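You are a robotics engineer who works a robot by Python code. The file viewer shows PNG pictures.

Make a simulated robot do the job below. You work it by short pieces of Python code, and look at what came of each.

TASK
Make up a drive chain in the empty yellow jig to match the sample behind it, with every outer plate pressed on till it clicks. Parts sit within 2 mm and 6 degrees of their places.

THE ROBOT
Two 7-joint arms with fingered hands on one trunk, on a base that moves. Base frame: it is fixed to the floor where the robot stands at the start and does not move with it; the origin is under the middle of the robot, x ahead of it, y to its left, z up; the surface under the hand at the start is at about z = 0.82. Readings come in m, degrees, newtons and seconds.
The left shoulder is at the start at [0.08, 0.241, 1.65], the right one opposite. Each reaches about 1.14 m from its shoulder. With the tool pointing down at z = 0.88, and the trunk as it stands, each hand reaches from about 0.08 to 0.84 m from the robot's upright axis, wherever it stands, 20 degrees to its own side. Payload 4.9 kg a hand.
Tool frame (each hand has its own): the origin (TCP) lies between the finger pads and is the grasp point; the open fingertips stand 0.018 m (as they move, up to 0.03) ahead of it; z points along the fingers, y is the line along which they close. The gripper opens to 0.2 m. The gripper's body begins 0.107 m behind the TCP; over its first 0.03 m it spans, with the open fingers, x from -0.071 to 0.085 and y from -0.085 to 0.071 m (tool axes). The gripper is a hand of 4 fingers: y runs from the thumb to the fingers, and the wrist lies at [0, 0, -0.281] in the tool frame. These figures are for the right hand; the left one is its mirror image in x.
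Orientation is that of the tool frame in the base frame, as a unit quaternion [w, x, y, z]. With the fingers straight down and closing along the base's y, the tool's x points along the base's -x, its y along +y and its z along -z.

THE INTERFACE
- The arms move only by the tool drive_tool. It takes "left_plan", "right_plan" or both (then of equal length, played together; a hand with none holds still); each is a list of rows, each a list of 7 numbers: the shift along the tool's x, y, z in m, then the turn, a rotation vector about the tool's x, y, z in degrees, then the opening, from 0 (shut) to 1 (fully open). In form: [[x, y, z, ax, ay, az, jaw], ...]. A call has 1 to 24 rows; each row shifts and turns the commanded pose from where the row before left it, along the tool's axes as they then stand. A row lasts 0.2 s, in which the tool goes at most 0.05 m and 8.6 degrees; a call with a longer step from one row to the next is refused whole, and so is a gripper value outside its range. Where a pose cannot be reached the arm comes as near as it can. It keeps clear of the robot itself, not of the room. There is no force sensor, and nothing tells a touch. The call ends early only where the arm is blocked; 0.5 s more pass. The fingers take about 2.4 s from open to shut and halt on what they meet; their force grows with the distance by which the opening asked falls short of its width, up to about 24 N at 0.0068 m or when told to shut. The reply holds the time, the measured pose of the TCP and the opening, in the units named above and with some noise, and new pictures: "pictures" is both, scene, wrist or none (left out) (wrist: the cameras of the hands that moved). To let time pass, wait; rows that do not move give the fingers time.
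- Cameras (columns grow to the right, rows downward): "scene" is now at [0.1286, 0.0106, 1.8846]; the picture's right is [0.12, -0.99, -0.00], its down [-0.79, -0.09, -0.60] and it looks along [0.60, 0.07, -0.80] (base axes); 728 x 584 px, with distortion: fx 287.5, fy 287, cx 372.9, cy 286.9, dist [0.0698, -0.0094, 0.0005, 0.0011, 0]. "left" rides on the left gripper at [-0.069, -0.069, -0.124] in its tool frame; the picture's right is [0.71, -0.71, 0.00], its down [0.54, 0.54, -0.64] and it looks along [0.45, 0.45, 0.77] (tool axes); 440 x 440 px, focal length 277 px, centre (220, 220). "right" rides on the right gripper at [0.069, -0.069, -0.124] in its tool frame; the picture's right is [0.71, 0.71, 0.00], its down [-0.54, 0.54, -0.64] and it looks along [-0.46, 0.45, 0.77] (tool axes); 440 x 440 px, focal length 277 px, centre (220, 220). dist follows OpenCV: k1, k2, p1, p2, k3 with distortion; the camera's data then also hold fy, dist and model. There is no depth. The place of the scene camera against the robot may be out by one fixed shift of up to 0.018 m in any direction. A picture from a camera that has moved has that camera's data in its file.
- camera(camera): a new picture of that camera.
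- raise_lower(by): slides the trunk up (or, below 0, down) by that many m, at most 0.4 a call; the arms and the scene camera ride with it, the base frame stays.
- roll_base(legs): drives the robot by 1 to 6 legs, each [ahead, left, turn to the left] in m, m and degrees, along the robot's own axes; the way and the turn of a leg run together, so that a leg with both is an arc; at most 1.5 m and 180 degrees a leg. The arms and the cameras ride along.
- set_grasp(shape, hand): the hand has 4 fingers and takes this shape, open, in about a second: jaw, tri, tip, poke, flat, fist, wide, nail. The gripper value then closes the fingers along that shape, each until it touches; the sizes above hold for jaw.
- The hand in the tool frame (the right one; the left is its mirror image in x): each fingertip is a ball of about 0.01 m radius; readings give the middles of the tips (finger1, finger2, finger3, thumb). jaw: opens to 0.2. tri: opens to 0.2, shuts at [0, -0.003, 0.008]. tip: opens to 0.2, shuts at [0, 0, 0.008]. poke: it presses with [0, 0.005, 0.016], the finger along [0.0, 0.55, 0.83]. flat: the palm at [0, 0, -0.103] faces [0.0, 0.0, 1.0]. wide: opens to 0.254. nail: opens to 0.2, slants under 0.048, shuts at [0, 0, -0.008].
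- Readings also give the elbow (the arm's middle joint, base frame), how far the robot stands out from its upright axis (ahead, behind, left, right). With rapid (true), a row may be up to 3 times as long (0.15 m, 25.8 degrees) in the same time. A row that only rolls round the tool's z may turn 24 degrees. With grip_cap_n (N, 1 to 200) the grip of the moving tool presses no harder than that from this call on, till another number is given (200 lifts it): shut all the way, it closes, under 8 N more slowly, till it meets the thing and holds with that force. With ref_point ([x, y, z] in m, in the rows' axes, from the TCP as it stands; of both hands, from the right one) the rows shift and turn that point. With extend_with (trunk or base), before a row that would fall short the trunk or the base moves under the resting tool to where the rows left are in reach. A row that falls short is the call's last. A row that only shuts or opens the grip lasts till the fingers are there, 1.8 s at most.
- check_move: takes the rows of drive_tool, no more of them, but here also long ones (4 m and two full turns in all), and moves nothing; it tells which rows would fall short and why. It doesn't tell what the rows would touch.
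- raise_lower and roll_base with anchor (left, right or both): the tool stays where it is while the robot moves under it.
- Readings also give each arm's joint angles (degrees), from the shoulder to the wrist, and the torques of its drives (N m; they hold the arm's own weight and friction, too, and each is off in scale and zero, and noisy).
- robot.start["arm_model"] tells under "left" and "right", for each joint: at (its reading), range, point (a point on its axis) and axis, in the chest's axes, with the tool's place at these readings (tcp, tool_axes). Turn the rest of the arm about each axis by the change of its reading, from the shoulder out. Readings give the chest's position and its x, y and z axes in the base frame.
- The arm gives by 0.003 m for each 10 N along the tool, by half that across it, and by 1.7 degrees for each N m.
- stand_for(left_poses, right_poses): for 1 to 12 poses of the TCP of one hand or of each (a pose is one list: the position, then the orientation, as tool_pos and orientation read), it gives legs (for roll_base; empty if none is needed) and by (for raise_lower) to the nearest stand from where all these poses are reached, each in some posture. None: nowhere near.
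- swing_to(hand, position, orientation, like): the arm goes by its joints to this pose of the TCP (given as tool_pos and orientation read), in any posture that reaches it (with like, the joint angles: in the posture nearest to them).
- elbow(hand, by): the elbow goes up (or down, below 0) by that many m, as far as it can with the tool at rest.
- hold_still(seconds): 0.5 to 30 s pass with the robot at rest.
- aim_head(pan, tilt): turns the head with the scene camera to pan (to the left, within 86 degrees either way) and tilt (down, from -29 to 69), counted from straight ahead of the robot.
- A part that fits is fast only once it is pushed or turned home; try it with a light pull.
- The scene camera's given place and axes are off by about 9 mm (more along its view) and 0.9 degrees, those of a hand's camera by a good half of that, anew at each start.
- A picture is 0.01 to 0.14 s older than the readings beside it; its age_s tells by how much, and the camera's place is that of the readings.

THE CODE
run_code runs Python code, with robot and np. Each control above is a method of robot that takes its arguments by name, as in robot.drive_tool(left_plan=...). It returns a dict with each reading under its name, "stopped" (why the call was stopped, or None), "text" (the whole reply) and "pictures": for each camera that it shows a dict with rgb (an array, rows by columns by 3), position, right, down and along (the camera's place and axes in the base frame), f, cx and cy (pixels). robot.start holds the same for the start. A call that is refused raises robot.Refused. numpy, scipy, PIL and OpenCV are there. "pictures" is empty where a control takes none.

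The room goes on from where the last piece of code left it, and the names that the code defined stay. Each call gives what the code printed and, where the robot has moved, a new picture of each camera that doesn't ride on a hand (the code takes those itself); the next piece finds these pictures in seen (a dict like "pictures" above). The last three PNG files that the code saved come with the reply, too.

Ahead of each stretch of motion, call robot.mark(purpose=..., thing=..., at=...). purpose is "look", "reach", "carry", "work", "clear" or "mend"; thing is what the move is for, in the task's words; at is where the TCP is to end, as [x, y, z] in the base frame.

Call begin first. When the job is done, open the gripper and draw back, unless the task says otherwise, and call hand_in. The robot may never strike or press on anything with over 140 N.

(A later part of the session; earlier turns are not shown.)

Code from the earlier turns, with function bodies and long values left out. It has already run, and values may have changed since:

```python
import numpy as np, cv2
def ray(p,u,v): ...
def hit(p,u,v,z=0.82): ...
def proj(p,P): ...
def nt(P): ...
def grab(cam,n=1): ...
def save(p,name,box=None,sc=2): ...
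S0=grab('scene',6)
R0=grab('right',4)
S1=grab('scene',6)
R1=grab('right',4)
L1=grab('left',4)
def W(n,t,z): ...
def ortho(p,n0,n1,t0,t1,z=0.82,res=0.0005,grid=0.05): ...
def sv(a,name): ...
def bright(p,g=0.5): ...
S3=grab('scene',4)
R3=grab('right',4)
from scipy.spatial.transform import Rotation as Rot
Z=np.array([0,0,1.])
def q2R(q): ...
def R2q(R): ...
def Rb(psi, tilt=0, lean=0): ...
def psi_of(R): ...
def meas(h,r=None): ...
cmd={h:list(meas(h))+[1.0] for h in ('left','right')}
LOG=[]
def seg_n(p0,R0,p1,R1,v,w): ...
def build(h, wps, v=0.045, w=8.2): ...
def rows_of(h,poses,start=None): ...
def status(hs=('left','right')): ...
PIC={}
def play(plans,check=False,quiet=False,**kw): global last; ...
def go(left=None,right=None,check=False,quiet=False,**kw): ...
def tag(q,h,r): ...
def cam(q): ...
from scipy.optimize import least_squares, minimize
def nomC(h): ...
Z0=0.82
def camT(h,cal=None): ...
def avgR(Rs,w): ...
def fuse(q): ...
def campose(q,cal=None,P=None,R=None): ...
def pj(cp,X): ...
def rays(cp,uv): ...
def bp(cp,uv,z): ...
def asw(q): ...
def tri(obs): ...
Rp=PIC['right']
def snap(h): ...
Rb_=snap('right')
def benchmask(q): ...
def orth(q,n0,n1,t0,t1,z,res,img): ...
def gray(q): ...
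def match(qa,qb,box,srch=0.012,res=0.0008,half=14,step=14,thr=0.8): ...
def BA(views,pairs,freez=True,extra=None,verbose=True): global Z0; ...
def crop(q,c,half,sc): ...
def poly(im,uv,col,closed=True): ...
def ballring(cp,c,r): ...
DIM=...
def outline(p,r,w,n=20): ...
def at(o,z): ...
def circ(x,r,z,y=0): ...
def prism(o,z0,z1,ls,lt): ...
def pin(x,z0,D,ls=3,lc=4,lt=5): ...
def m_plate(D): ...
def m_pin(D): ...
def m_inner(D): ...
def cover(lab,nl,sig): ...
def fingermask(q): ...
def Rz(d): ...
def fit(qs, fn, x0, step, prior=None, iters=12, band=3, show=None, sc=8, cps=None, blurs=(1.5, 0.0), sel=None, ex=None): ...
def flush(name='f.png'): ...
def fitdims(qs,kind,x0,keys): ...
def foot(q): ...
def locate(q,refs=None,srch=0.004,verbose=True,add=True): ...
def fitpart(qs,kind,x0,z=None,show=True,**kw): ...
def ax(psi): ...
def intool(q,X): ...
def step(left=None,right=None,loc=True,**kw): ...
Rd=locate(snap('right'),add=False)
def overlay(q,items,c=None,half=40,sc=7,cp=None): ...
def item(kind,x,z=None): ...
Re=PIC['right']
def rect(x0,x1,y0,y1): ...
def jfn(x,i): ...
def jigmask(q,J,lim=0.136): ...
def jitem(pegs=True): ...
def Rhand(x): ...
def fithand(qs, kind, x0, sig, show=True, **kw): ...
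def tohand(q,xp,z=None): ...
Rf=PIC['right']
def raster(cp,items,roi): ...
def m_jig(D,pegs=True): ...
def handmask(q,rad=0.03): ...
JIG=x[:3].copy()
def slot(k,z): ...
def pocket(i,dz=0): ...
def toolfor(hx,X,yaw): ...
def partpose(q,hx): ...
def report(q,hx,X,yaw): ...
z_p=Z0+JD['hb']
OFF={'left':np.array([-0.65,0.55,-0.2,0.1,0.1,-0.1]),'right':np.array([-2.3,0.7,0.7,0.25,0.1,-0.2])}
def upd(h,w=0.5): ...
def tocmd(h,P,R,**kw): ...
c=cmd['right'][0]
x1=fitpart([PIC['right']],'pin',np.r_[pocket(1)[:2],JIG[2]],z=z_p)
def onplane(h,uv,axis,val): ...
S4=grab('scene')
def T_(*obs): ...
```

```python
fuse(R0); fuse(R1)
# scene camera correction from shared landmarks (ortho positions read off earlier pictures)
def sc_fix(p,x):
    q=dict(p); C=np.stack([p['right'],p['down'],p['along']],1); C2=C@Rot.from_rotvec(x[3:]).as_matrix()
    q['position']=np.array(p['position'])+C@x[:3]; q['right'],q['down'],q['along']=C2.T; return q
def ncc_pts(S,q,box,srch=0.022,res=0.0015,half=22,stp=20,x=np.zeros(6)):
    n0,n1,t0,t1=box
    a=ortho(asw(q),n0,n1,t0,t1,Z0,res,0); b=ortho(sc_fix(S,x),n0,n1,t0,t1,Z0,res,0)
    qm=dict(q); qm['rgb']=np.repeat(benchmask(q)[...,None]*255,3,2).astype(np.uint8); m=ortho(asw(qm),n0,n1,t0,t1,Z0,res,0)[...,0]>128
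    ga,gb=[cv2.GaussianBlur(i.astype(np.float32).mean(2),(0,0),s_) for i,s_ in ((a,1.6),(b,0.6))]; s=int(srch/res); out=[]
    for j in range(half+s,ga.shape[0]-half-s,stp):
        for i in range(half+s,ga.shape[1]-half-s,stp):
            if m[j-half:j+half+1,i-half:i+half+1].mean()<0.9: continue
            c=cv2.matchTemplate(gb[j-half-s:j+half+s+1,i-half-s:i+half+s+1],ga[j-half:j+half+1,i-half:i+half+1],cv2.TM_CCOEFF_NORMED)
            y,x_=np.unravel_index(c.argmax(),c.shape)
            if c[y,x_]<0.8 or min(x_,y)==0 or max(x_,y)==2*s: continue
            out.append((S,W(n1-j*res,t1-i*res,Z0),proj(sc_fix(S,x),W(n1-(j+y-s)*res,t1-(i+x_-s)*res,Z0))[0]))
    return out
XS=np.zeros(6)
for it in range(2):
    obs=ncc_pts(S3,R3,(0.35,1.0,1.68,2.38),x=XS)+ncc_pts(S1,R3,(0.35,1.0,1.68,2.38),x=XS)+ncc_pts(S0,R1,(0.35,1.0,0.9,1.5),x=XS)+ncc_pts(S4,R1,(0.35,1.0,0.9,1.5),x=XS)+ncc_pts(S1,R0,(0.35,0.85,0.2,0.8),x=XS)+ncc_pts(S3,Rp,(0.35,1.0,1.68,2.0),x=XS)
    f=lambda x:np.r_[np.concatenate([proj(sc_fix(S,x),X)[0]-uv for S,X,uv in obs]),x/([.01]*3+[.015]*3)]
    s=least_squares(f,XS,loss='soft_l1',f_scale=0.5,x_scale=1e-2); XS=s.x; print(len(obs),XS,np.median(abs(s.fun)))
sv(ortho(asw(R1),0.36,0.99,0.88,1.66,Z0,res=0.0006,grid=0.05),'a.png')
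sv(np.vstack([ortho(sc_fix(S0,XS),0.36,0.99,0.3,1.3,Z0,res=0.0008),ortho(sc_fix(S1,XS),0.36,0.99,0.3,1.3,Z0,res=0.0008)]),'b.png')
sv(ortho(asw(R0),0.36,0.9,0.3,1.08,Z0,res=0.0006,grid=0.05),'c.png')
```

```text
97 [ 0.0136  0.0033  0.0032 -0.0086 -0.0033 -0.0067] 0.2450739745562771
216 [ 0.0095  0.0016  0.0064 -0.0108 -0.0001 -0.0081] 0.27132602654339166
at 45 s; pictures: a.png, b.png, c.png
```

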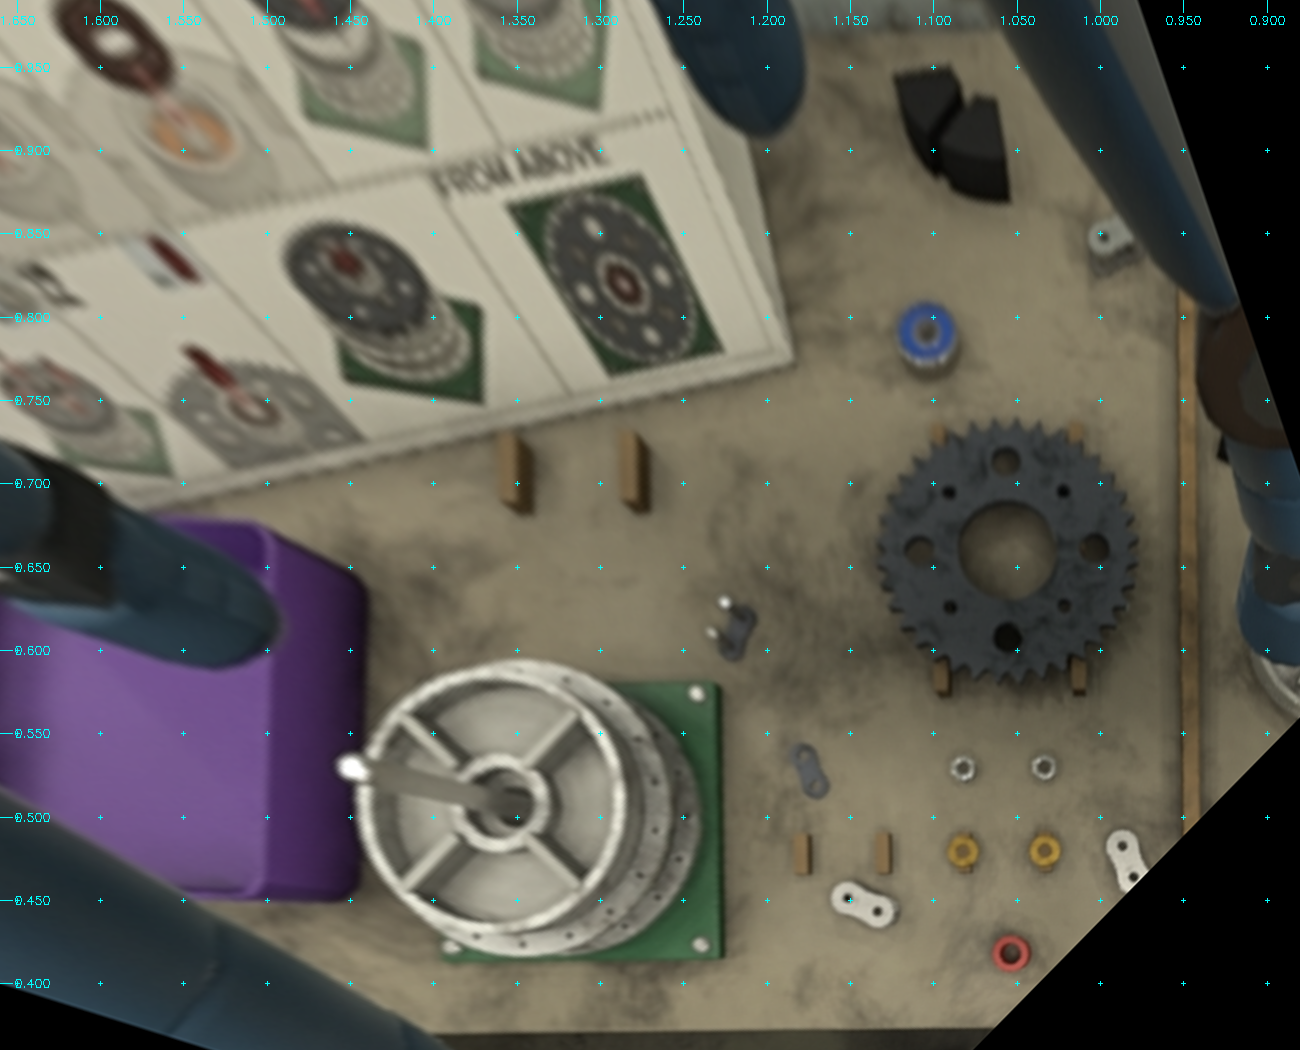

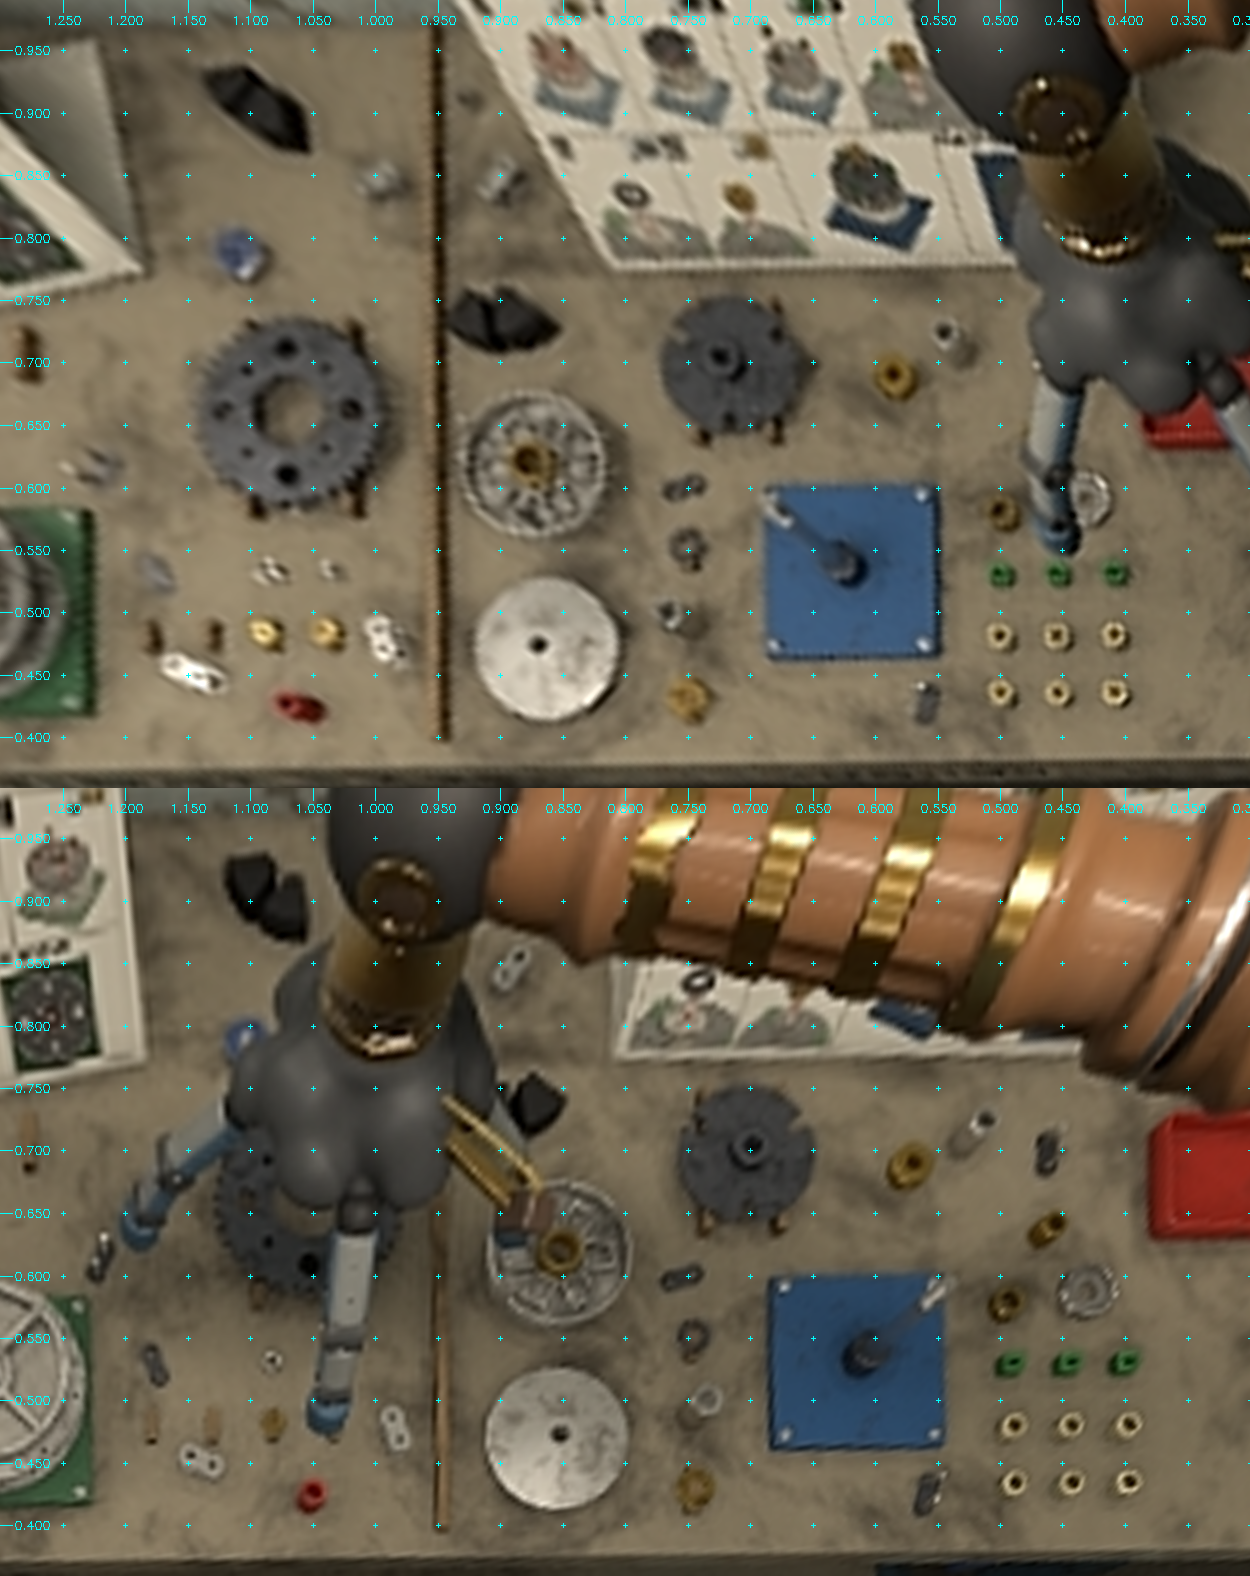

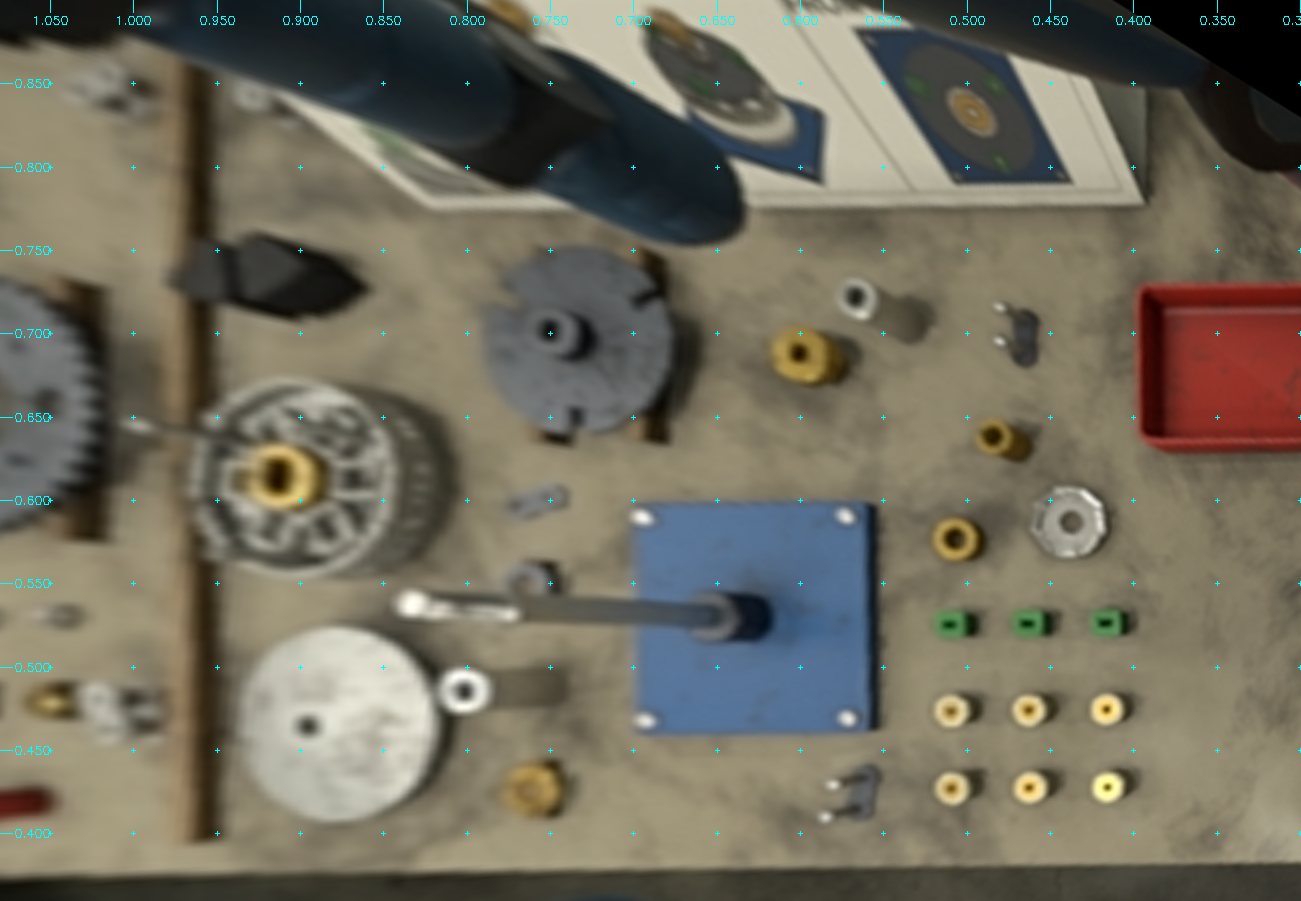

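```python
OB={}
def box(nm,n0,n1,t0,t1,h): OB[nm]=('b',n0,n1,t0,t1,h)
def cyl(nm,n,t,r,h): OB[nm]=('c',n,t,n,t,r,h)
def bar(nm,n0,t0,n1,t1,r,h): OB[nm]=('c',n0,t0,n1,t1,r,h)
box('jig',.553,.607,1.812,2.146,.012); box('red',.566,.596,1.814,1.833,.021); box('chain',.570,.590,1.852,2.108,.034)
box('sample',.705,.778,1.805,2.16,.041); box('schain',.731,.753,1.81,2.113,.065)
cyl('carrier',.645,2.268,.066,.03); cyl('carrierhub',.645,2.268,.05,.052); cyl('damp1',.82,2.283,.04,.028); cyl('damp2',.435,2.228,.04,.028)
box('wtray',.51,.89,2.365,2.62,.06); cyl('orange',.917,1.88,.019,.015); cyl('dring',.915,1.70,.022,.01); bar('wrench',.668,1.793,.815,1.755,.009,.005); cyl('nut0',.622,1.712,.008,.008)
for i in range(6): box('wood%d'%i,.396,.422,1.825+.0605*i,1.843+.0605*i,.011)
box('div1',.388,.96,1.662,1.673,.012); box('ptray',.452,.652,1.44,1.657,.051)
cyl('hub',.50,1.31,.072,.062); box('hubbase',.415,.58,1.227,1.395,.012); cyl('hubshaft',.5,1.31,.008,.13)
box('bl1',.68,.725,1.27,1.282,.016); box('bl2',.68,.725,1.339,1.351,.016); cyl('sprocket',.652,1.053,.079,.02); cyl('blue',.778,1.10,.018,.016); cyl('damp3',.90,1.08,.042,.028)
for t in (1.08,1.033): cyl('nut%.2f'%t,.528,t,.008,.009); cyl('gw%.2f'%t,.479,t,.012,.012)
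for t in (1.177,1.13): box('st%.2f'%t,.465,.49,t-.005,t+.005,.01)
cyl('rednut',.418,1.052,.011,.022); box('div2',.395,.965,.941,.953,.012); cyl('damp4',.73,.875,.036,.028)
cyl('pulley',.612,.855,.058,.042); cyl('disc',.465,.857,.059,.024); cyl('ramp',.693,.705,.057,.022); cyl('ramphub',.693,.705,.013,.034); cyl('ring',.548,.747,.015,.012); cyl('sl1',.485,.747,.012,.042); cyl('gw3',.427,.745,.017,.012)
box('bbase',.46,.598,.55,.688,.008); cyl('shaft',.53,.62,.012,.14); cyl('g4',.682,.58,.016,.022); cyl('sl2',.707,.533,.012,.036); cyl('g5',.633,.47,.011,.024); cyl('g6',.575,.5,.013,.012); cyl('n7',.585,.432,.023,.012)
box('rollers',.417,.535,.40,.511,.013); box('rtray',.63,.727,.23,.388,.022)
POST={'poster1':(np.array([.772,1.183]),np.array([.682,1.612])),'poster2':(np.array([.776,.39]),np.array([.773,.812]))}
WALL=0.971
def dist_ob(X):
    h=X[:,2]-Z0; out={'wall':WALL-X[:,0]}
    for k,o in OB.items():
        if o[0]=='b':
            d=np.hypot(np.maximum(0,np.maximum(o[1]-X[:,0],X[:,0]-o[2])),np.maximum(0,np.maximum(o[3]-X[:,1],X[:,1]-o[4])))
        else:
            a,b=np.array(o[1:3]),np.array(o[3:5]); s=np.clip((X[:,:2]-a)@(b-a)/((b-a)@(b-a)+1e-12),0,1); d=np.maximum(0,np.linalg.norm(X[:,:2]-a-s[:,None]*(b-a),axis=1)-o[5])
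        out[k]=np.hypot(d,np.maximum(0,h-o[-1]))
    for k,(a,b) in POST.items():
        L=np.linalg.norm(b-a); u=np.r_[(b-a)/L,0]; back=np.array([u[1],-u[0],0]); v=Z*np.cos(PLEAN)+back*np.sin(PLEAN); w=np.cross(u,v)
        Y=X-np.r_[a,Z0]; out[k]=np.linalg.norm([np.maximum(0,np.maximum(-Y@u,Y@u-L)),np.maximum(0,np.maximum(-Y@v,Y@v-0.32)),Y@w],axis=0)
    return out
PLEAN=np.radians(14)
def finger(d,rho,kind='pinch'):
    if kind=='parked': J=[(.146,-.013),(.12,-.036),(.093,-.068),(.04,-.122)]
    elif kind=='crept': J=[(.116,.007),(.104,-.022),(.084,-.057),(.04,-.122)]
    elif kind=='nail': J=[(rho,-.008),(rho+.026,-.0205),(rho+.049,-.052),(.04,-.122)]
    else: J=[(rho,.008),(rho+np.interp(rho,[.04,.11],[.014,-.01]),-.02),(rho+np.interp(rho,[.03,.11],[.038,-.03]),-.052),(.04,-.122)]
    J=np.array(J); P=np.vstack([np.linspace(a,b,4,endpoint=False) for a,b in zip(J[:-1],J[1:])])
    return np.c_[P[:,:1]*np.array(d),P[:,1],np.r_[.0115,.012,np.full(10,.014)]]
def handS(h,shape,gap):
    rho=gap/2+.01; S=[]
    for d in ((0,1),(0,-1)): S.append(finger(d,rho,'nail' if shape=='nail' else 'pinch'))
    for d in ((1,0),(-1,0)):
        if shape=='jaw': S.append(finger(d,rho))
        else: S+=[finger(d,0,'parked')]+([finger(d,0,'crept')] if shape=='tipc' else [])
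    S.append([[.046*np.cos(a),.046*np.sin(a),z,.025] for a in np.arange(8)*np.pi/4 for z in (-.125,-.15)])
    S.append([[0,0,z,.048] for z in (-.18,-.22,-.28)]); s=1 if h=='right' else -1
    S.append([[s*.069,-.069,-.128,.018],[s*.05,-.05,-.15,.018]])
    return np.vstack(S)
def clear(h,shape,gap,P,R,k=3,skip=()):
    S=handS(h,shape,gap); X=S[:,:3]@R.T+P; D=dist_ob(X)
    o=sorted(((round(float((v-S[:,3]).min())*1e3,1),n) for n,v in D.items() if n not in skip))[:k]
    return o+[('low',round(float((X[:,2]-S[:,3]).min()-Z0)*1e3,1))]
def tiltR(psi,deg,toward=180):
    # hand yaw psi, its wrist leaned by deg toward the bench direction 'toward'
    a=ax(toward); return Rot.from_rotvec(np.cross(Z,a)*np.radians(deg)).as_matrix()@Rb(psi)
def posterlean():
    for a,b in (((287,237),(497,267)),((394,231),(623,266))): print('poster top',tri([(sc_fix(S1,XS),a),(sc_fix(S3,XS),b)]))
posterlean()
print('poster2 top',tri([(sc_fix(S0,XS),(394.5,196.5)),(sc_fix(S1,XS),(497.5,239))]))
print('wall',tri([(sc_fix(S1,XS),(283,182)),(sc_fix(S3,XS),(506,214))]),tri([(sc_fix(S1,XS),(213,227)),(sc_fix(S3,XS),(388,258))]))
c=bp(campose(Rd),np.array([1076-704,448])/1.6,Z0+.0177); print(c)
fitdims([Rd,Re,Rf],'inner',[c[0],c[1],-25],['ri','wi','hi','rhi','rr']); flush()
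```

```text
poster top [0.8571 1.6354 1.0668]
poster top [0.9201 1.2119 1.0777]
poster2 top [0.9267 0.8093 1.0746]
wall [0.9702 1.6463 1.226 ] [0.9582 2.0332 0.9643]
[0.5212 1.7085 0.8362]
inner [  0.5227   1.7045 -27.8326] {'ri': np.float64(9.3), 'wi': np.float64(7.74), 'hi': np.float64(14.58), 'rhi': np.float64(2.84), 'rr': np.float64(5.43)} [  0.037    0.0957 180.3765   0.0437   0.0656   0.0874   0.0432   0.1232] 6.859424172804039
at 45 s; pictures: f.png
```

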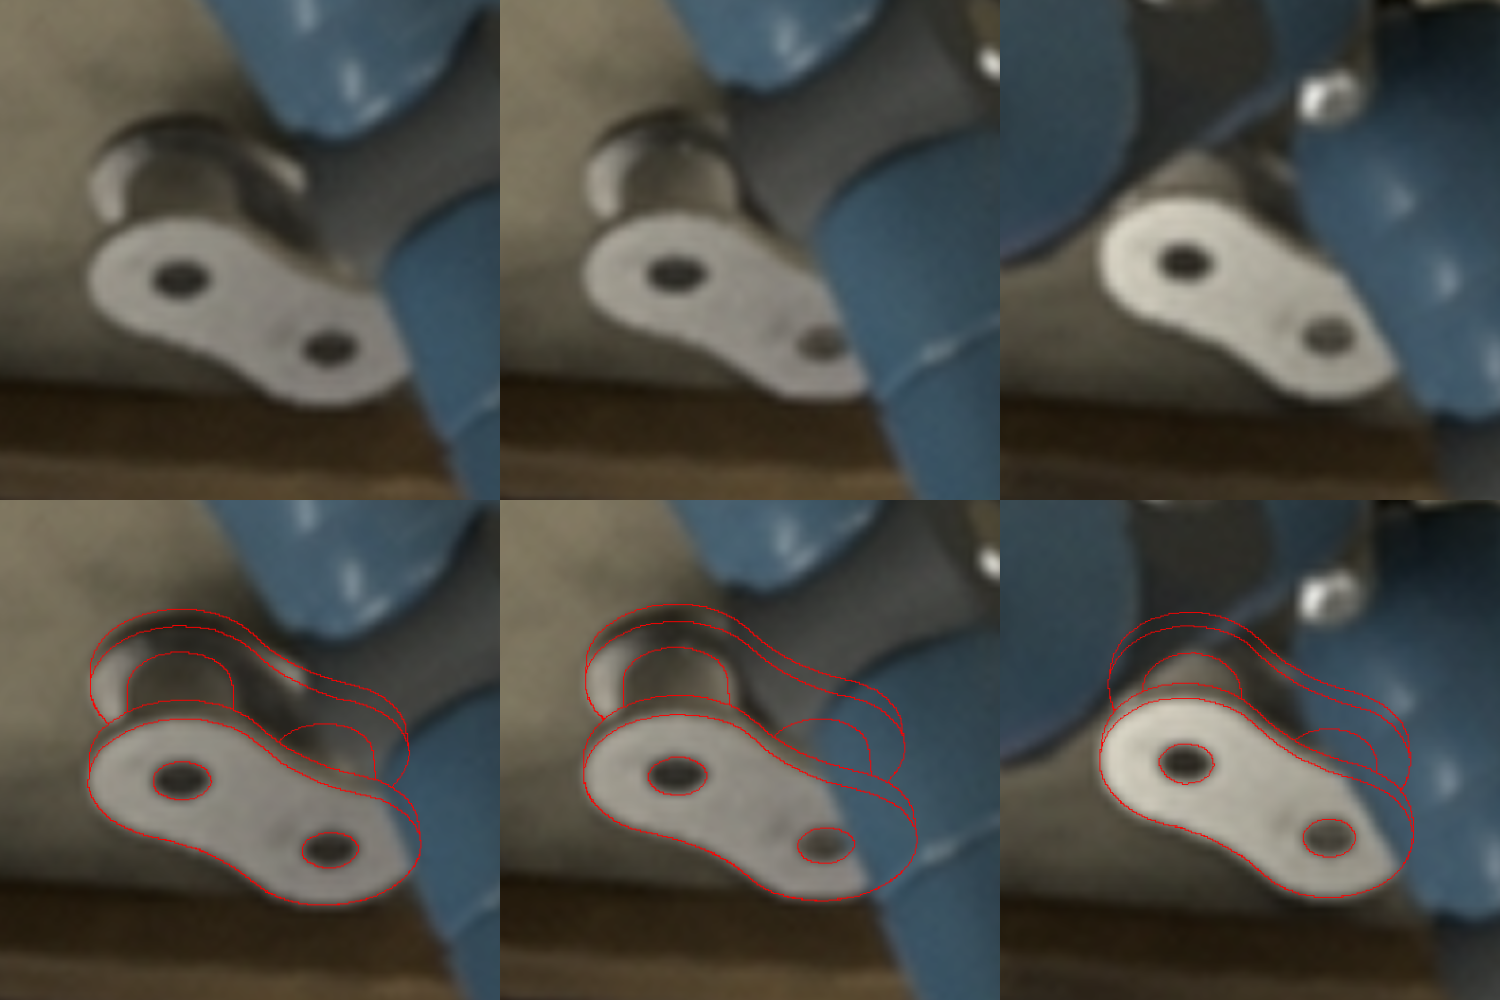

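```python
DIM.update(ri=0.0092,wi=0.0077,hi=0.0146,rhi=0.0029,rr=0.0056); PLEAN=np.radians(28); WALL=0.968
PARTS=dict(W=(.905,1.778,-25),A=(.61,1.218,-15),Bp=(.424,.56,-10),C=(.698,.465,0),I1=(.5227,1.7045,-27.8),I2=(.921,1.99,35),I3=(.814,2.195,72),I4=(.447,1.136,68),I5=(.468,.984,20),I6=(.838,.99,110),I7=(.84,.89,-30))
for k,(n,t,ps) in PARTS.items():
    inner=k[0]=='I'; zt=Z0+(0.0115 if inner else 0.016)+0.008
    for shape,dps,gap in (('jaw',45,0.042 if inner else 0.03),('jaw',0,0.047 if inner else 0.035),('tipc',0,0.028)):
        for tl in ((0,10,16) if n>0.85 else (0,)):
            R=tiltR(ps+dps,tl); P=np.array([n,t,zt-0.008])-R[:,2]*0.008
            print(k,shape,dps,'tilt',tl,clear('left',shape,gap,P,R))
```

```text
W jaw 45 tilt 0 [(-10.2, 'wall'), (18.8, 'dring'), (43.8, 'wrench'), ('low', 4.5)]
W jaw 45 tilt 10 [(1.1, 'wall'), (19.8, 'dring'), (37.7, 'wrench'), ('low', 0.4)]
W jaw 45 tilt 16 [(8.6, 'wall'), (20.4, 'dring'), (32.1, 'wrench'), ('low', -2.0)]
W jaw 0 tilt 0 [(-10.4, 'wall'), (22.7, 'dring'), (39.4, 'orange'), ('low', 4.5)]
W jaw 0 tilt 10 [(1.0, 'wall'), (22.2, 'dring'), (40.4, 'orange'), ('low', 0.2)]
W jaw 0 tilt 16 [(8.5, 'wall'), (21.9, 'dring'), (40.9, 'orange'), ('low', -2.4)]
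W tipc 0 tilt 0 [(-80.8, 'wall'), (-11.5, 'sample'), (8.2, 'schain'), ('low', 4.5)]
W tipc 0 tilt 10 [(-75.2, 'wall'), (-12.0, 'sample'), (6.5, 'schain'), ('low', -12.8)]
W tipc 0 tilt 16 [(-69.9, 'wall'), (-12.0, 'sample'), (7.5, 'schain'), ('low', -23.5)]
A jaw 45 tilt 0 [(6.5, 'hub'), (6.5, 'hubbase'), (41.9, 'bl1'), ('low', 4.5)]
A jaw 0 tilt 0 [(-5.9, 'hubbase'), (7.6, 'hub'), (40.0, 'hubshaft'), ('low', 4.5)]
A tipc 0 tilt 0 [(-14.0, 'hub'), (-6.5, 'hubbase'), (24.5, 'poster1'), ('low', 4.5)]
Bp jaw 45 tilt 0 [(6.0, 'bbase'), (14.4, 'rollers'), (33.4, 'shaft'), ('low', 4.5)]
Bp jaw 0 tilt 0 [(0.5, 'bbase'), (8.7, 'rollers'), (39.8, 'shaft'), ('low', 4.5)]
Bp tipc 0 tilt 0 [(2.1, 'bbase'), (11.1, 'rollers'), (22.1, 'g6'), ('low', 4.5)]
C jaw 45 tilt 0 [(19.5, 'sl2'), (21.4, 'g5'), (40.0, 'rtray'), ('low', 4.5)]
C jaw 0 tilt 0 [(3.9, 'sl2'), (6.8, 'g5'), (27.8, 'rtray'), ('low', 4.5)]
C tipc 0 tilt 0 [(-13.7, 'poster2'), (-0.2, 'n7'), (6.9, 'sl2'), ('low', 4.5)]
I1 jaw 45 tilt 0 [(-14.0, 'ptray'), (-9.6, 'div1'), (43.3, 'nut0'), ('low', 0.0)]
I1 jaw 0 tilt 0 [(-13.2, 'ptray'), (-9.6, 'div1'), (49.2, 'nut0'), ('low', 0.0)]
I1 tipc 0 tilt 0 [(-14.0, 'ptray'), (-2.3, 'div1'), (36.1, 'poster1'), ('low', 0.0)]
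I2 jaw 45 tilt 0 [(-34.1, 'wall'), (38.5, 'orange'), (67.8, 'sample'), ('low', 0.0)]
I2 jaw 45 tilt 10 [(-22.7, 'wall'), (37.8, 'orange'), (54.9, 'sample'), ('low', -5.3)]
I2 jaw 45 tilt 16 [(-15.0, 'wall'), (37.4, 'orange'), (48.7, 'sample'), ('low', -8.4)]
I2 jaw 0 tilt 0 [(-23.3, 'wall'), (49.0, 'orange'), (78.1, 'sample'), ('low', 0.0)]
I2 jaw 0 tilt 10 [(-11.9, 'wall'), (48.9, 'orange'), (62.9, 'schain'), ('low', -4.8)]
I2 jaw 0 tilt 16 [(-4.4, 'wall'), (45.5, 'schain'), (48.9, 'orange'), ('low', -7.6)]
I2 tipc 0 tilt 0 [(-84.1, 'wall'), (11.9, 'sample'), (36.9, 'schain'), ('low', 0.0)]
I2 tipc 0 tilt 10 [(-78.6, 'wall'), (10.1, 'sample'), (35.1, 'schain'), ('low', -15.5)]
I2 tipc 0 tilt 16 [(-73.7, 'wall'), (10.7, 'sample'), (35.7, 'schain'), ('low', -25.2)]
I3 jaw 45 tilt 0 [(-0.4, 'sample'), (3.3, 'damp1'), (37.5, 'schain'), ('low', 0.0)]
I3 jaw 0 tilt 0 [(-5.9, 'damp1'), (6.7, 'sample'), (29.7, 'schain'), ('low', 0.0)]
I3 tipc 0 tilt 0 [(-14.0, 'damp1'), (-12.0, 'sample'), (4.4, 'schain'), ('low', 0.0)]
I4 jaw 45 tilt 0 [(1.7, 'st1.13'), (6.3, 'gw1.08'), (12.1, 'st1.18'), ('low', 0.0)]
I4 jaw 0 tilt 0 [(-9.3, 'st1.13'), (-4.0, 'st1.18'), (18.2, 'gw1.08'), ('low', 0.0)]
I4 tipc 0 tilt 0 [(-14.0, 'hub'), (-11.0, 'hubbase'), (-10.0, 'st1.13'), ('low', 0.0)]
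I5 jaw 45 tilt 0 [(-8.6, 'div2'), (-3.1, 'gw1.03'), (18.6, 'disc'), ('low', 0.0)]
I5 jaw 0 tilt 0 [(-11.5, 'div2'), (4.9, 'gw1.03'), (15.8, 'disc'), ('low', 0.0)]
I5 tipc 0 tilt 0 [(-10.0, 'sprocket'), (-3.7, 'div2'), (8.0, 'gw1.03'), ('low', 0.0)]
I6 jaw 45 tilt 0 [(-3.3, 'div2'), (12.0, 'damp3'), (54.2, 'wall'), ('low', 0.0)]
I6 jaw 0 tilt 0 [(-6.0, 'div2'), (21.7, 'damp3'), (49.9, 'blue'), ('low', 0.0)]
I6 tipc 0 tilt 0 [(-9.1, 'blue'), (15.6, 'div2'), (26.7, 'damp3'), ('low', 0.0)]
I7 jaw 45 tilt 0 [(5.7, 'div2'), (8.1, 'poster2'), (17.7, 'damp4'), ('low', 0.0)]
I7 jaw 0 tilt 0 [(5.0, 'poster2'), (6.9, 'div2'), (30.5, 'damp4'), ('low', 0.0)]
I7 tipc 0 tilt 0 [(-11.0, 'div2'), (-9.9, 'wall'), (8.1, 'poster2'), ('low', 0.0)]
at 45 s; pictures: none, as the robot has not moved
```

```python
robot.mark(purpose="reach",thing="pin link and inner link in the back row",at=list(W(0.86,1.78,0.93)))
go(right=dict(p=[0.66,1.85,0.965],R=Rb(95),g=0.3),quiet=True)
last=robot.raise_lower(by=-0.23,anchor='both'); print(last['stopped']); status()
last=robot.set_grasp(shape='jaw',hand='right'); last=robot.set_grasp(shape='jaw',hand='left'); status()
for h in cmd: cmd[h][2]=1.0
print(nt(np.array(last['left_elbow'])),nt(np.array(last['right_elbow'])))
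```

```text
None
left p [0.5993 2.2698 0.9511] err mm [-0.7 -0.2  1.1] psi 115.0 rot err [ 0.04  0.15 -0.12] gap 0.0317 q [12.9, 10.4, -10.5, 103.5, 2.1, -113.5, 23.2]
    tips [[-0.1458, 0.0003, -0.0126], [0.0, 0.0259, 0.0078], [0.1458, 0.0003, -0.0127], [-0.0004, -0.0261, 0.0075]]
right p [0.6588 1.8483 0.9678] err mm [-1.2 -1.7  2.8] psi 94.8 rot err [ 0.06 -0.15 -0.16] gap 0.0592 q [42.7, 50.6, -89.5, 94.1, 50.4, -92.8, 45.5]
    tips [[0.1442, -0.0003, -0.0118], [-0.0001, 0.0393, 0.0085], [-0.1464, 0.0001, -0.0132], [0.0, -0.0394, 0.008]]
left p [0.5993 2.2697 0.9507] err mm [-0.7 -0.3  0.7] psi 115.0 rot err [ 0.04  0.15 -0.12] gap 0.1893 q [12.9, 10.4, -10.5, 103.4, 2.1, -113.5, 23.2]
    tips [[-0.1101, -0.0003, 0.0086], [0.0002, 0.1086, 0.0084], [0.1096, 0.0004, 0.0077], [0.0, -0.1076, 0.0085]]
right p [0.6588 1.8485 0.9674] err mm [-1.2 -1.5  2.4] psi 94.8 rot err [ 0.06 -0.15 -0.16] gap 0.1997 q [42.7, 50.6, -89.5, 94.1, 50.4, -92.7, 45.4]
    tips [[0.1108, 0.0006, 0.0082], [-0.0003, 0.1103, 0.008], [-0.1102, 0.0, 0.0077], [0.0, -0.1097, 0.0076]]
[0.1978 2.2554 1.1043] [0.3613 1.5513 1.2565]
at 51 s; pictures: scene
```

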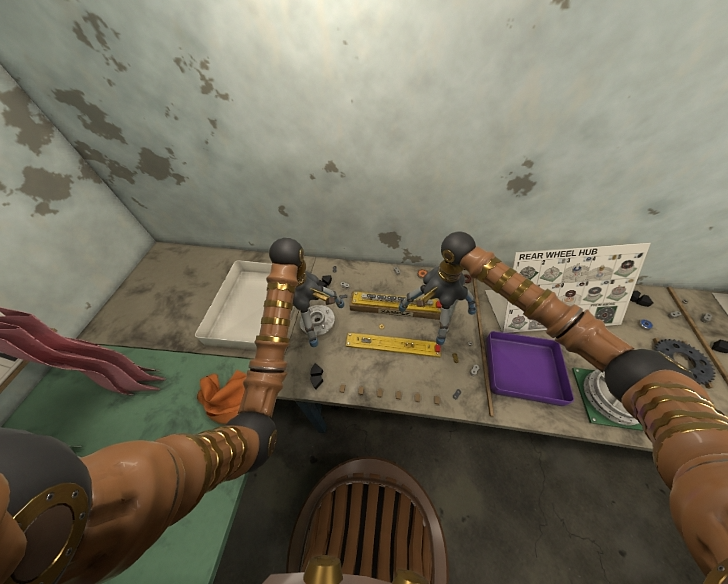

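```python
SH={'left':'jaw','right':'jaw'}
def pathclear(h,wps,skip=(),shape=None,gap0=None):
    ps=build(h,wps if isinstance(wps,list) else [wps]); g=cmd[h][2]*0.2 if gap0 is None else gap0; best=(1e9,); low=1e9
    for i,(p,R,g1) in enumerate(ps):
        g+=np.clip(g1*0.2-g,-0.013,0.02) if i>0 else 0
        c=clear(h,shape or SH[h],g,p+OFF[h][:3]*1e-3,R,1,skip); low=min(low,c[-1][1])
        if c[0][0]<best[0]: best=(c[0][0],c[0][1],'row',i,'of',len(ps))
    print(h,'path clearance',best,'low',low); return best[0]
Lw=[dict(p=[0.77,2.215,0.945],R=Rb(117),g=0.21,n=9),tocmd('left',[0.815,2.196,0.89],Rb(117),n=5)]
Rw=[dict(p=[0.80,1.80,0.945],R=tiltR(110,9),g=0.16,n=9),tocmd('right',[0.885,1.779,0.885],tiltR(110,14),n=5)]
pathclear('left',Lw); pathclear('right',Rw)
go(Lw,Rw,check=True)
```

```text
left path clearance (21.3, 'sample', 'row', 13, 'of', 14) low 52.0
right path clearance (23.3, 'wall', 'row', 13, 'of', 14) low 41.4
every row is in reach
left fingertips at the last pose, as now bent (base frame): [[2.0, 1.072, 0.882], [2.13, 1.157, 0.881], [2.047, 1.287, 0.882], [1.916, 1.203, 0.882]]
right fingertips at the last pose, as now bent (base frame): [[1.85, 0.914, 0.868], [1.915, 0.777, 0.902], [1.776, 0.708, 0.886], [1.712, 0.845, 0.852]]
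at 51 s; pictures: scene
```

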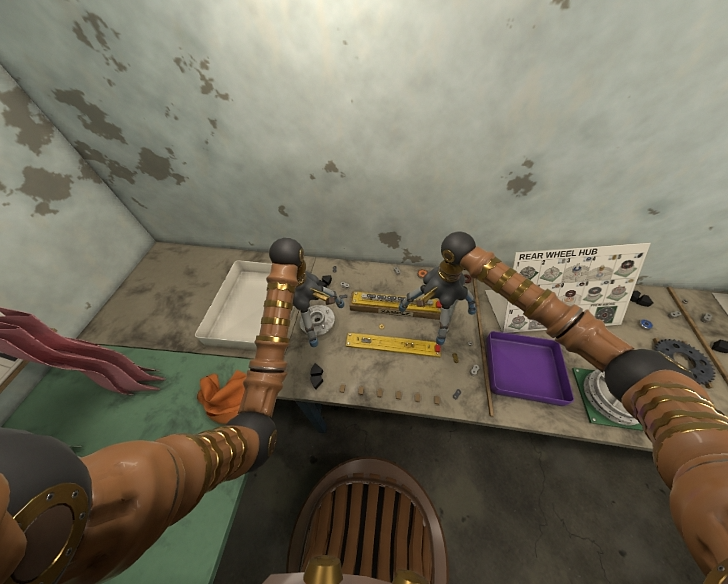

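```python
step(Lw,Rw)
def both(name='a.png',hs=('left','right'),sc=1.75): sv(np.hstack([cv2.resize(PIC[h]['rgb'],None,fx=sc,fy=sc,interpolation=cv2.INTER_CUBIC) for h in hs]),name)
both()
```

```text
t 54.6 chest z 1.536
left p [0.8146 2.1969 0.8899] err mm [-1.1  1.5 -0.3] psi 117.3 rot err [0.24 0.19 0.21] gap 0.0421 q [1.3, 39.8, -10.1, 50.4, 6.3, -89.5, 33.6]
    tips [[-0.0317, -0.0002, 0.0092], [-0.0008, 0.0298, 0.0079], [0.0306, 0.0002, 0.0083], [-0.0003, -0.0314, 0.0088]]
right p [0.8865 1.7779 0.8844] err mm [-0.3 -0.8  0.6] psi 110.6 rot err [-0.27  0.04 -0.32] gap 0.0319 q [23.6, 56.8, -81.4, 47.4, 52.2, -61.3, 8.5]
    tips [[0.0254, -0.0001, 0.0084], [0.0004, 0.0246, 0.0085], [-0.0258, 0.0001, 0.0087], [0.0007, -0.0248, 0.0076]]
left located n 36 med 0.18 corr [ 0.96  0.01  0.94  0.06 -0.04  0.06] P [0.8167 2.1963 0.8907] P-cmd [1.05 0.84 0.55] [0.26 0.16 0.24]
right located n 26 med 0.23 corr [ 0.07  0.12 -0.17 -0.01 -0.    0.02] P [0.886  1.7791 0.8842] P-cmd [-0.78  0.45  0.36] [-0.25  0.03 -0.22]
at 55 s; pictures: scene, a.png
```

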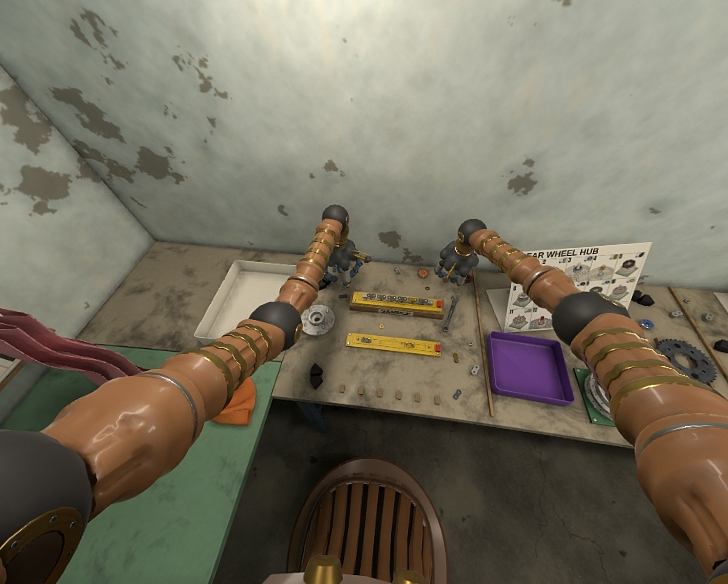

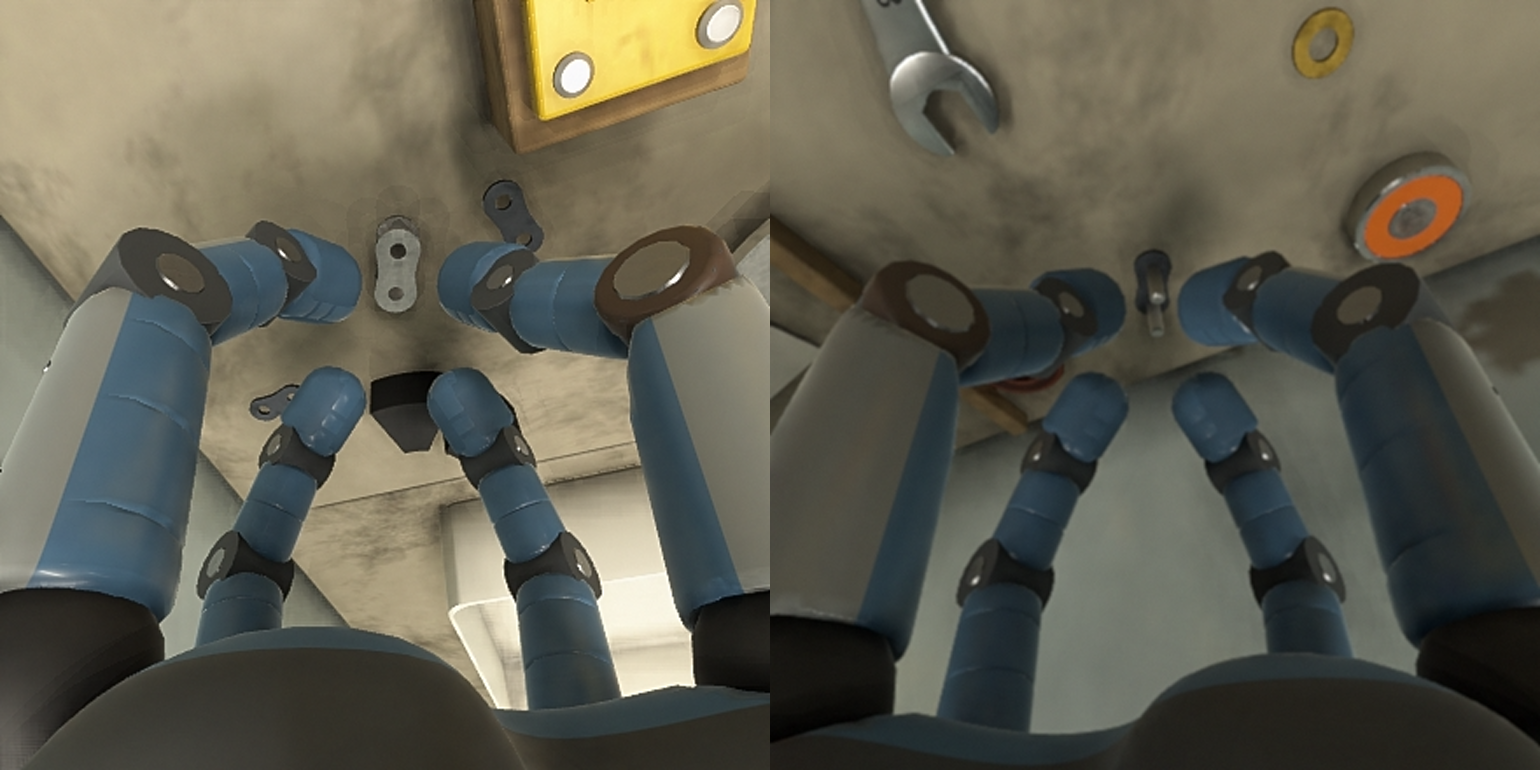

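```python
def guess(q,uv,s,z,psi): c=bp(campose(q),np.array(uv)/s-0.5,Z0+z); return [c[0],c[1],psi]
Lh,Rh=PIC['left'],PIC['right']
xl=fitpart([Lh],'inner',guess(Lh,(397,272),1.75,.0146,72)); xr=fitpart([Rh],'pin',[.905,1.778,-25])
xP3=fitpart([Lh],'plate',guess(Lh,(513,219),1.75,.0024,97)); flush()
print('sample corner bottom',bp(campose(Lh),np.array([516,152])/1.75,Z0),'P4',guess(Lh,(276,403),1.75,.002,12))
print('bench rear edge',bp(campose(Rh),np.array([1150-770,372])/1.75,Z0),bp(campose(Rh),np.array([1500-770,238])/1.75,Z0),bp(campose(Lh),np.array([250,521])/1.75,Z0))
for tl in (10,14,18):
    R=tiltR(xr[2]+135,tl); P=np.r_[xr[:2],Z0+0.016]-R[:,2]*0.008; print(tl,clear('right','jaw',.031,P,R))
for gap in (.042,.038):
  for dn in (0,.003):
    R=Rb(xl[2]+45); P=np.r_[xl[:2],Z0+0.0118]-R[:,2]*0.008+[dn,0,0]; print(gap,dn,clear('left','jaw',gap,P,R))
```

```text
inner [ 0.815   2.1957 70.0257] sd [0.04 0.04 0.23] rms 7.6
pin [  0.904    1.7789 -25.4162] sd [0.09 0.08 0.47] rms 6.4
plate [  0.7644   2.194  108.1073] sd [0.06 0.05 0.38] rms 7.1
sample corner bottom [0.7595 2.1689 0.8185] P4 [np.float64(0.9009132361467623), np.float64(2.256473744118896), 12]
bench rear edge [0.9614 1.7525 0.8185] [0.9569 1.9246 0.8185] [0.9678 2.355  0.8185]
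10 [(1.5, 'wall'), (20.1, 'dring'), (36.7, 'wrench'), ('low', 0.3)]
14 [(6.5, 'wall'), (20.5, 'dring'), (32.9, 'wrench'), ('low', -1.3)]
18 [(11.6, 'wall'), (20.9, 'dring'), (29.2, 'wrench'), ('low', -2.9)]
0.042 0 [(1.3, 'damp1'), (1.8, 'sample'), (40.3, 'schain'), ('low', 0.3)]
0.042 0.003 [(0.2, 'damp1'), (1.8, 'sample'), (40.4, 'schain'), ('low', 0.3)]
0.038 0 [(2.5, 'sample'), (2.6, 'damp1'), (40.8, 'schain'), ('low', 0.3)]
0.038 0.003 [(1.6, 'damp1'), (2.5, 'sample'), (41.0, 'schain'), ('low', 0.3)]
at 55 s; pictures: f.png
```

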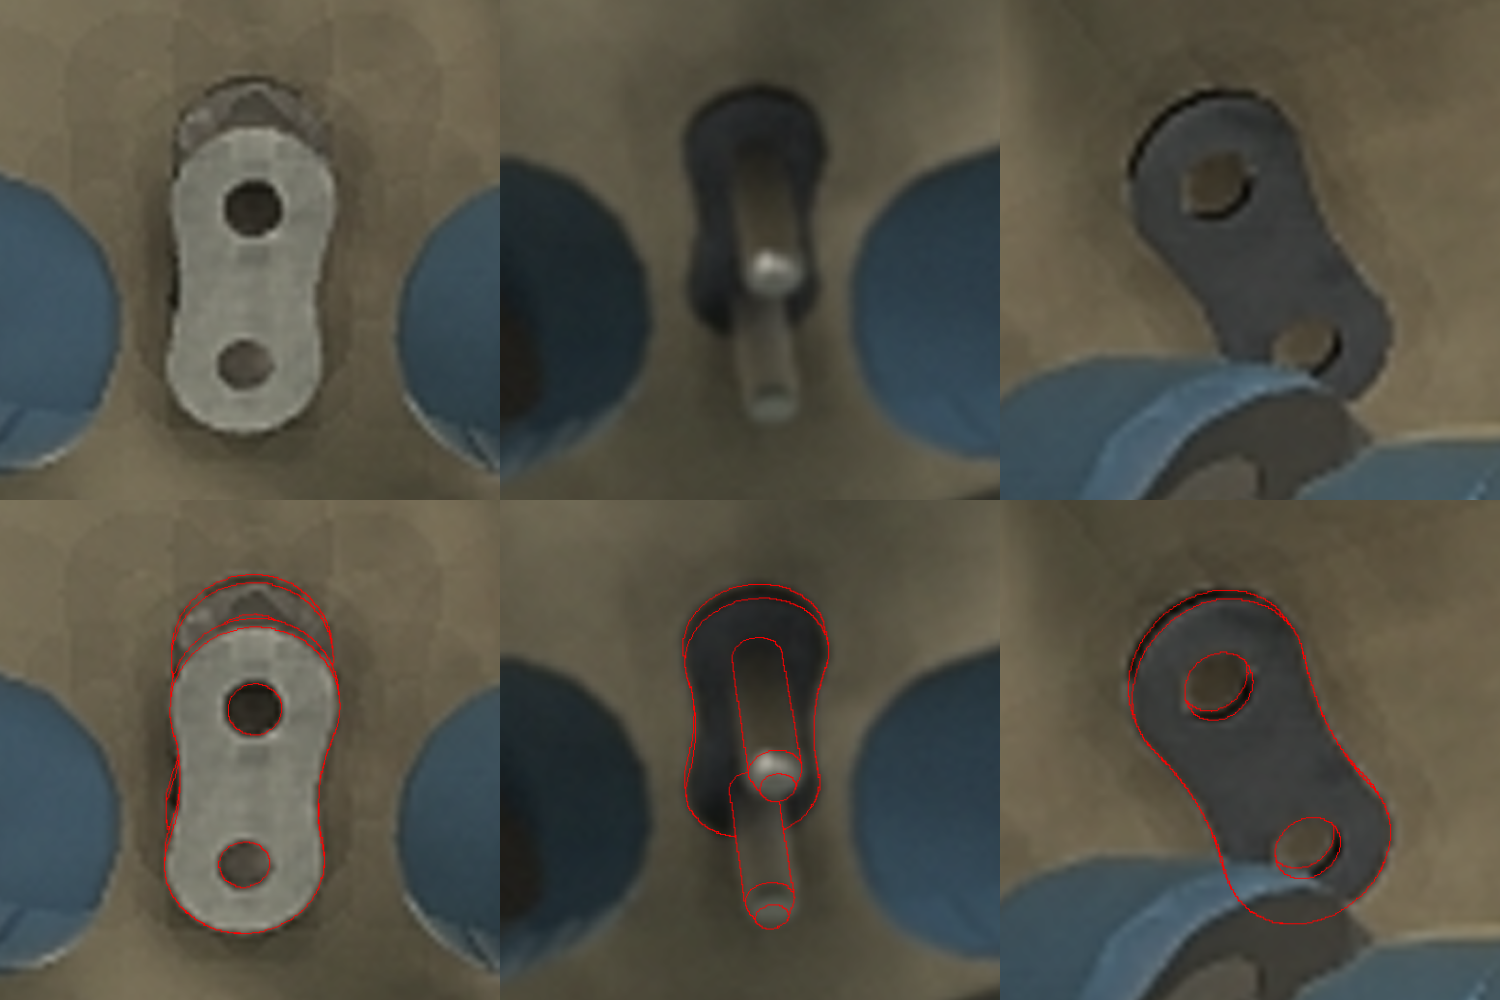

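```python
box('sample',.705,.766,1.805,2.16,.041); upd('left'); upd('right',0.7)
def grasp_pose(xp,hc,dpsi,tilt=0,toward=180,off=(0,0,0)):
    R=tiltR(xp[2]+dpsi,tilt,toward); return np.r_[xp[:2],Z0+hc]-R[:,2]*0.008+np.array(off),R
Pl,Rl=grasp_pose(xl,.012,45); Pr,Rr=grasp_pose(xr,.017,135,12)
robot.mark(purpose="reach",thing="pin link and inner link in the back row",at=list(W(*Pr)))
step(tocmd('left',Pl,Rl,n=5),tocmd('right',Pr,Rr,n=5))
xl=fitpart([PIC['left']],'inner',xl); xr=fitpart([PIC['right']],'pin',xr); flush()
print(intool(PIC['left'],np.r_[xl[:2],Z0+.012]),intool(PIC['right'],np.r_[xr[:2],Z0+.017]))
both()
```

```text
t 56.2 chest z 1.5352
left p [0.8145 2.1958 0.8389] err mm [-0.3  0.8  0.6] psi 115.3 rot err [-0.02  0.29  0.38] gap 0.0423 q [0.4, 42.2, -10.0, 38.8, 6.9, -80.5, 31.0]
    tips [[-0.0317, -0.0002, 0.0092], [-0.0008, 0.0298, 0.0079], [0.0306, 0.0002, 0.0083], [-0.0002, -0.0303, 0.0085]]
right p [0.9037 1.7779 0.8433] err mm [ 0.3 -0.6  0.6] psi 110.0 rot err [ 0.1   0.03 -0.15] gap 0.0327 q [4.7, 59.5, -71.7, 12.2, 63.8, -51.8, -10.4]
    tips [[0.0254, -0.0001, 0.0084], [0.0004, 0.0246, 0.0085], [-0.0258, 0.0001, 0.0087], [0.0007, -0.0248, 0.0076]]
left located n 34 med 0.26 corr [1.28 1.05 0.88 0.02 0.01 0.03] P [0.8165 2.1961 0.8402] P-cmd [1.73 1.06 1.87] [0.06 0.31 0.37]
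right located n 38 med 0.31 corr [ 1.21  0.82  0.06 -0.02  0.01  0.04] P [0.9043 1.7796 0.8439] P-cmd [0.9  1.13 1.21] [ 0.14  0.07 -0.14]
inner [ 0.8149  2.1958 70.8547] sd [0.03 0.03 0.18] rms 7.4
pin [  0.9042   1.7789 -25.17  ] sd [0.07 0.06 0.32] rms 6.8
[ 0.0004 -0.0015  0.0097] [-0.0001 -0.002   0.0082]
at 56 s; pictures: scene, f.png, a.png
```

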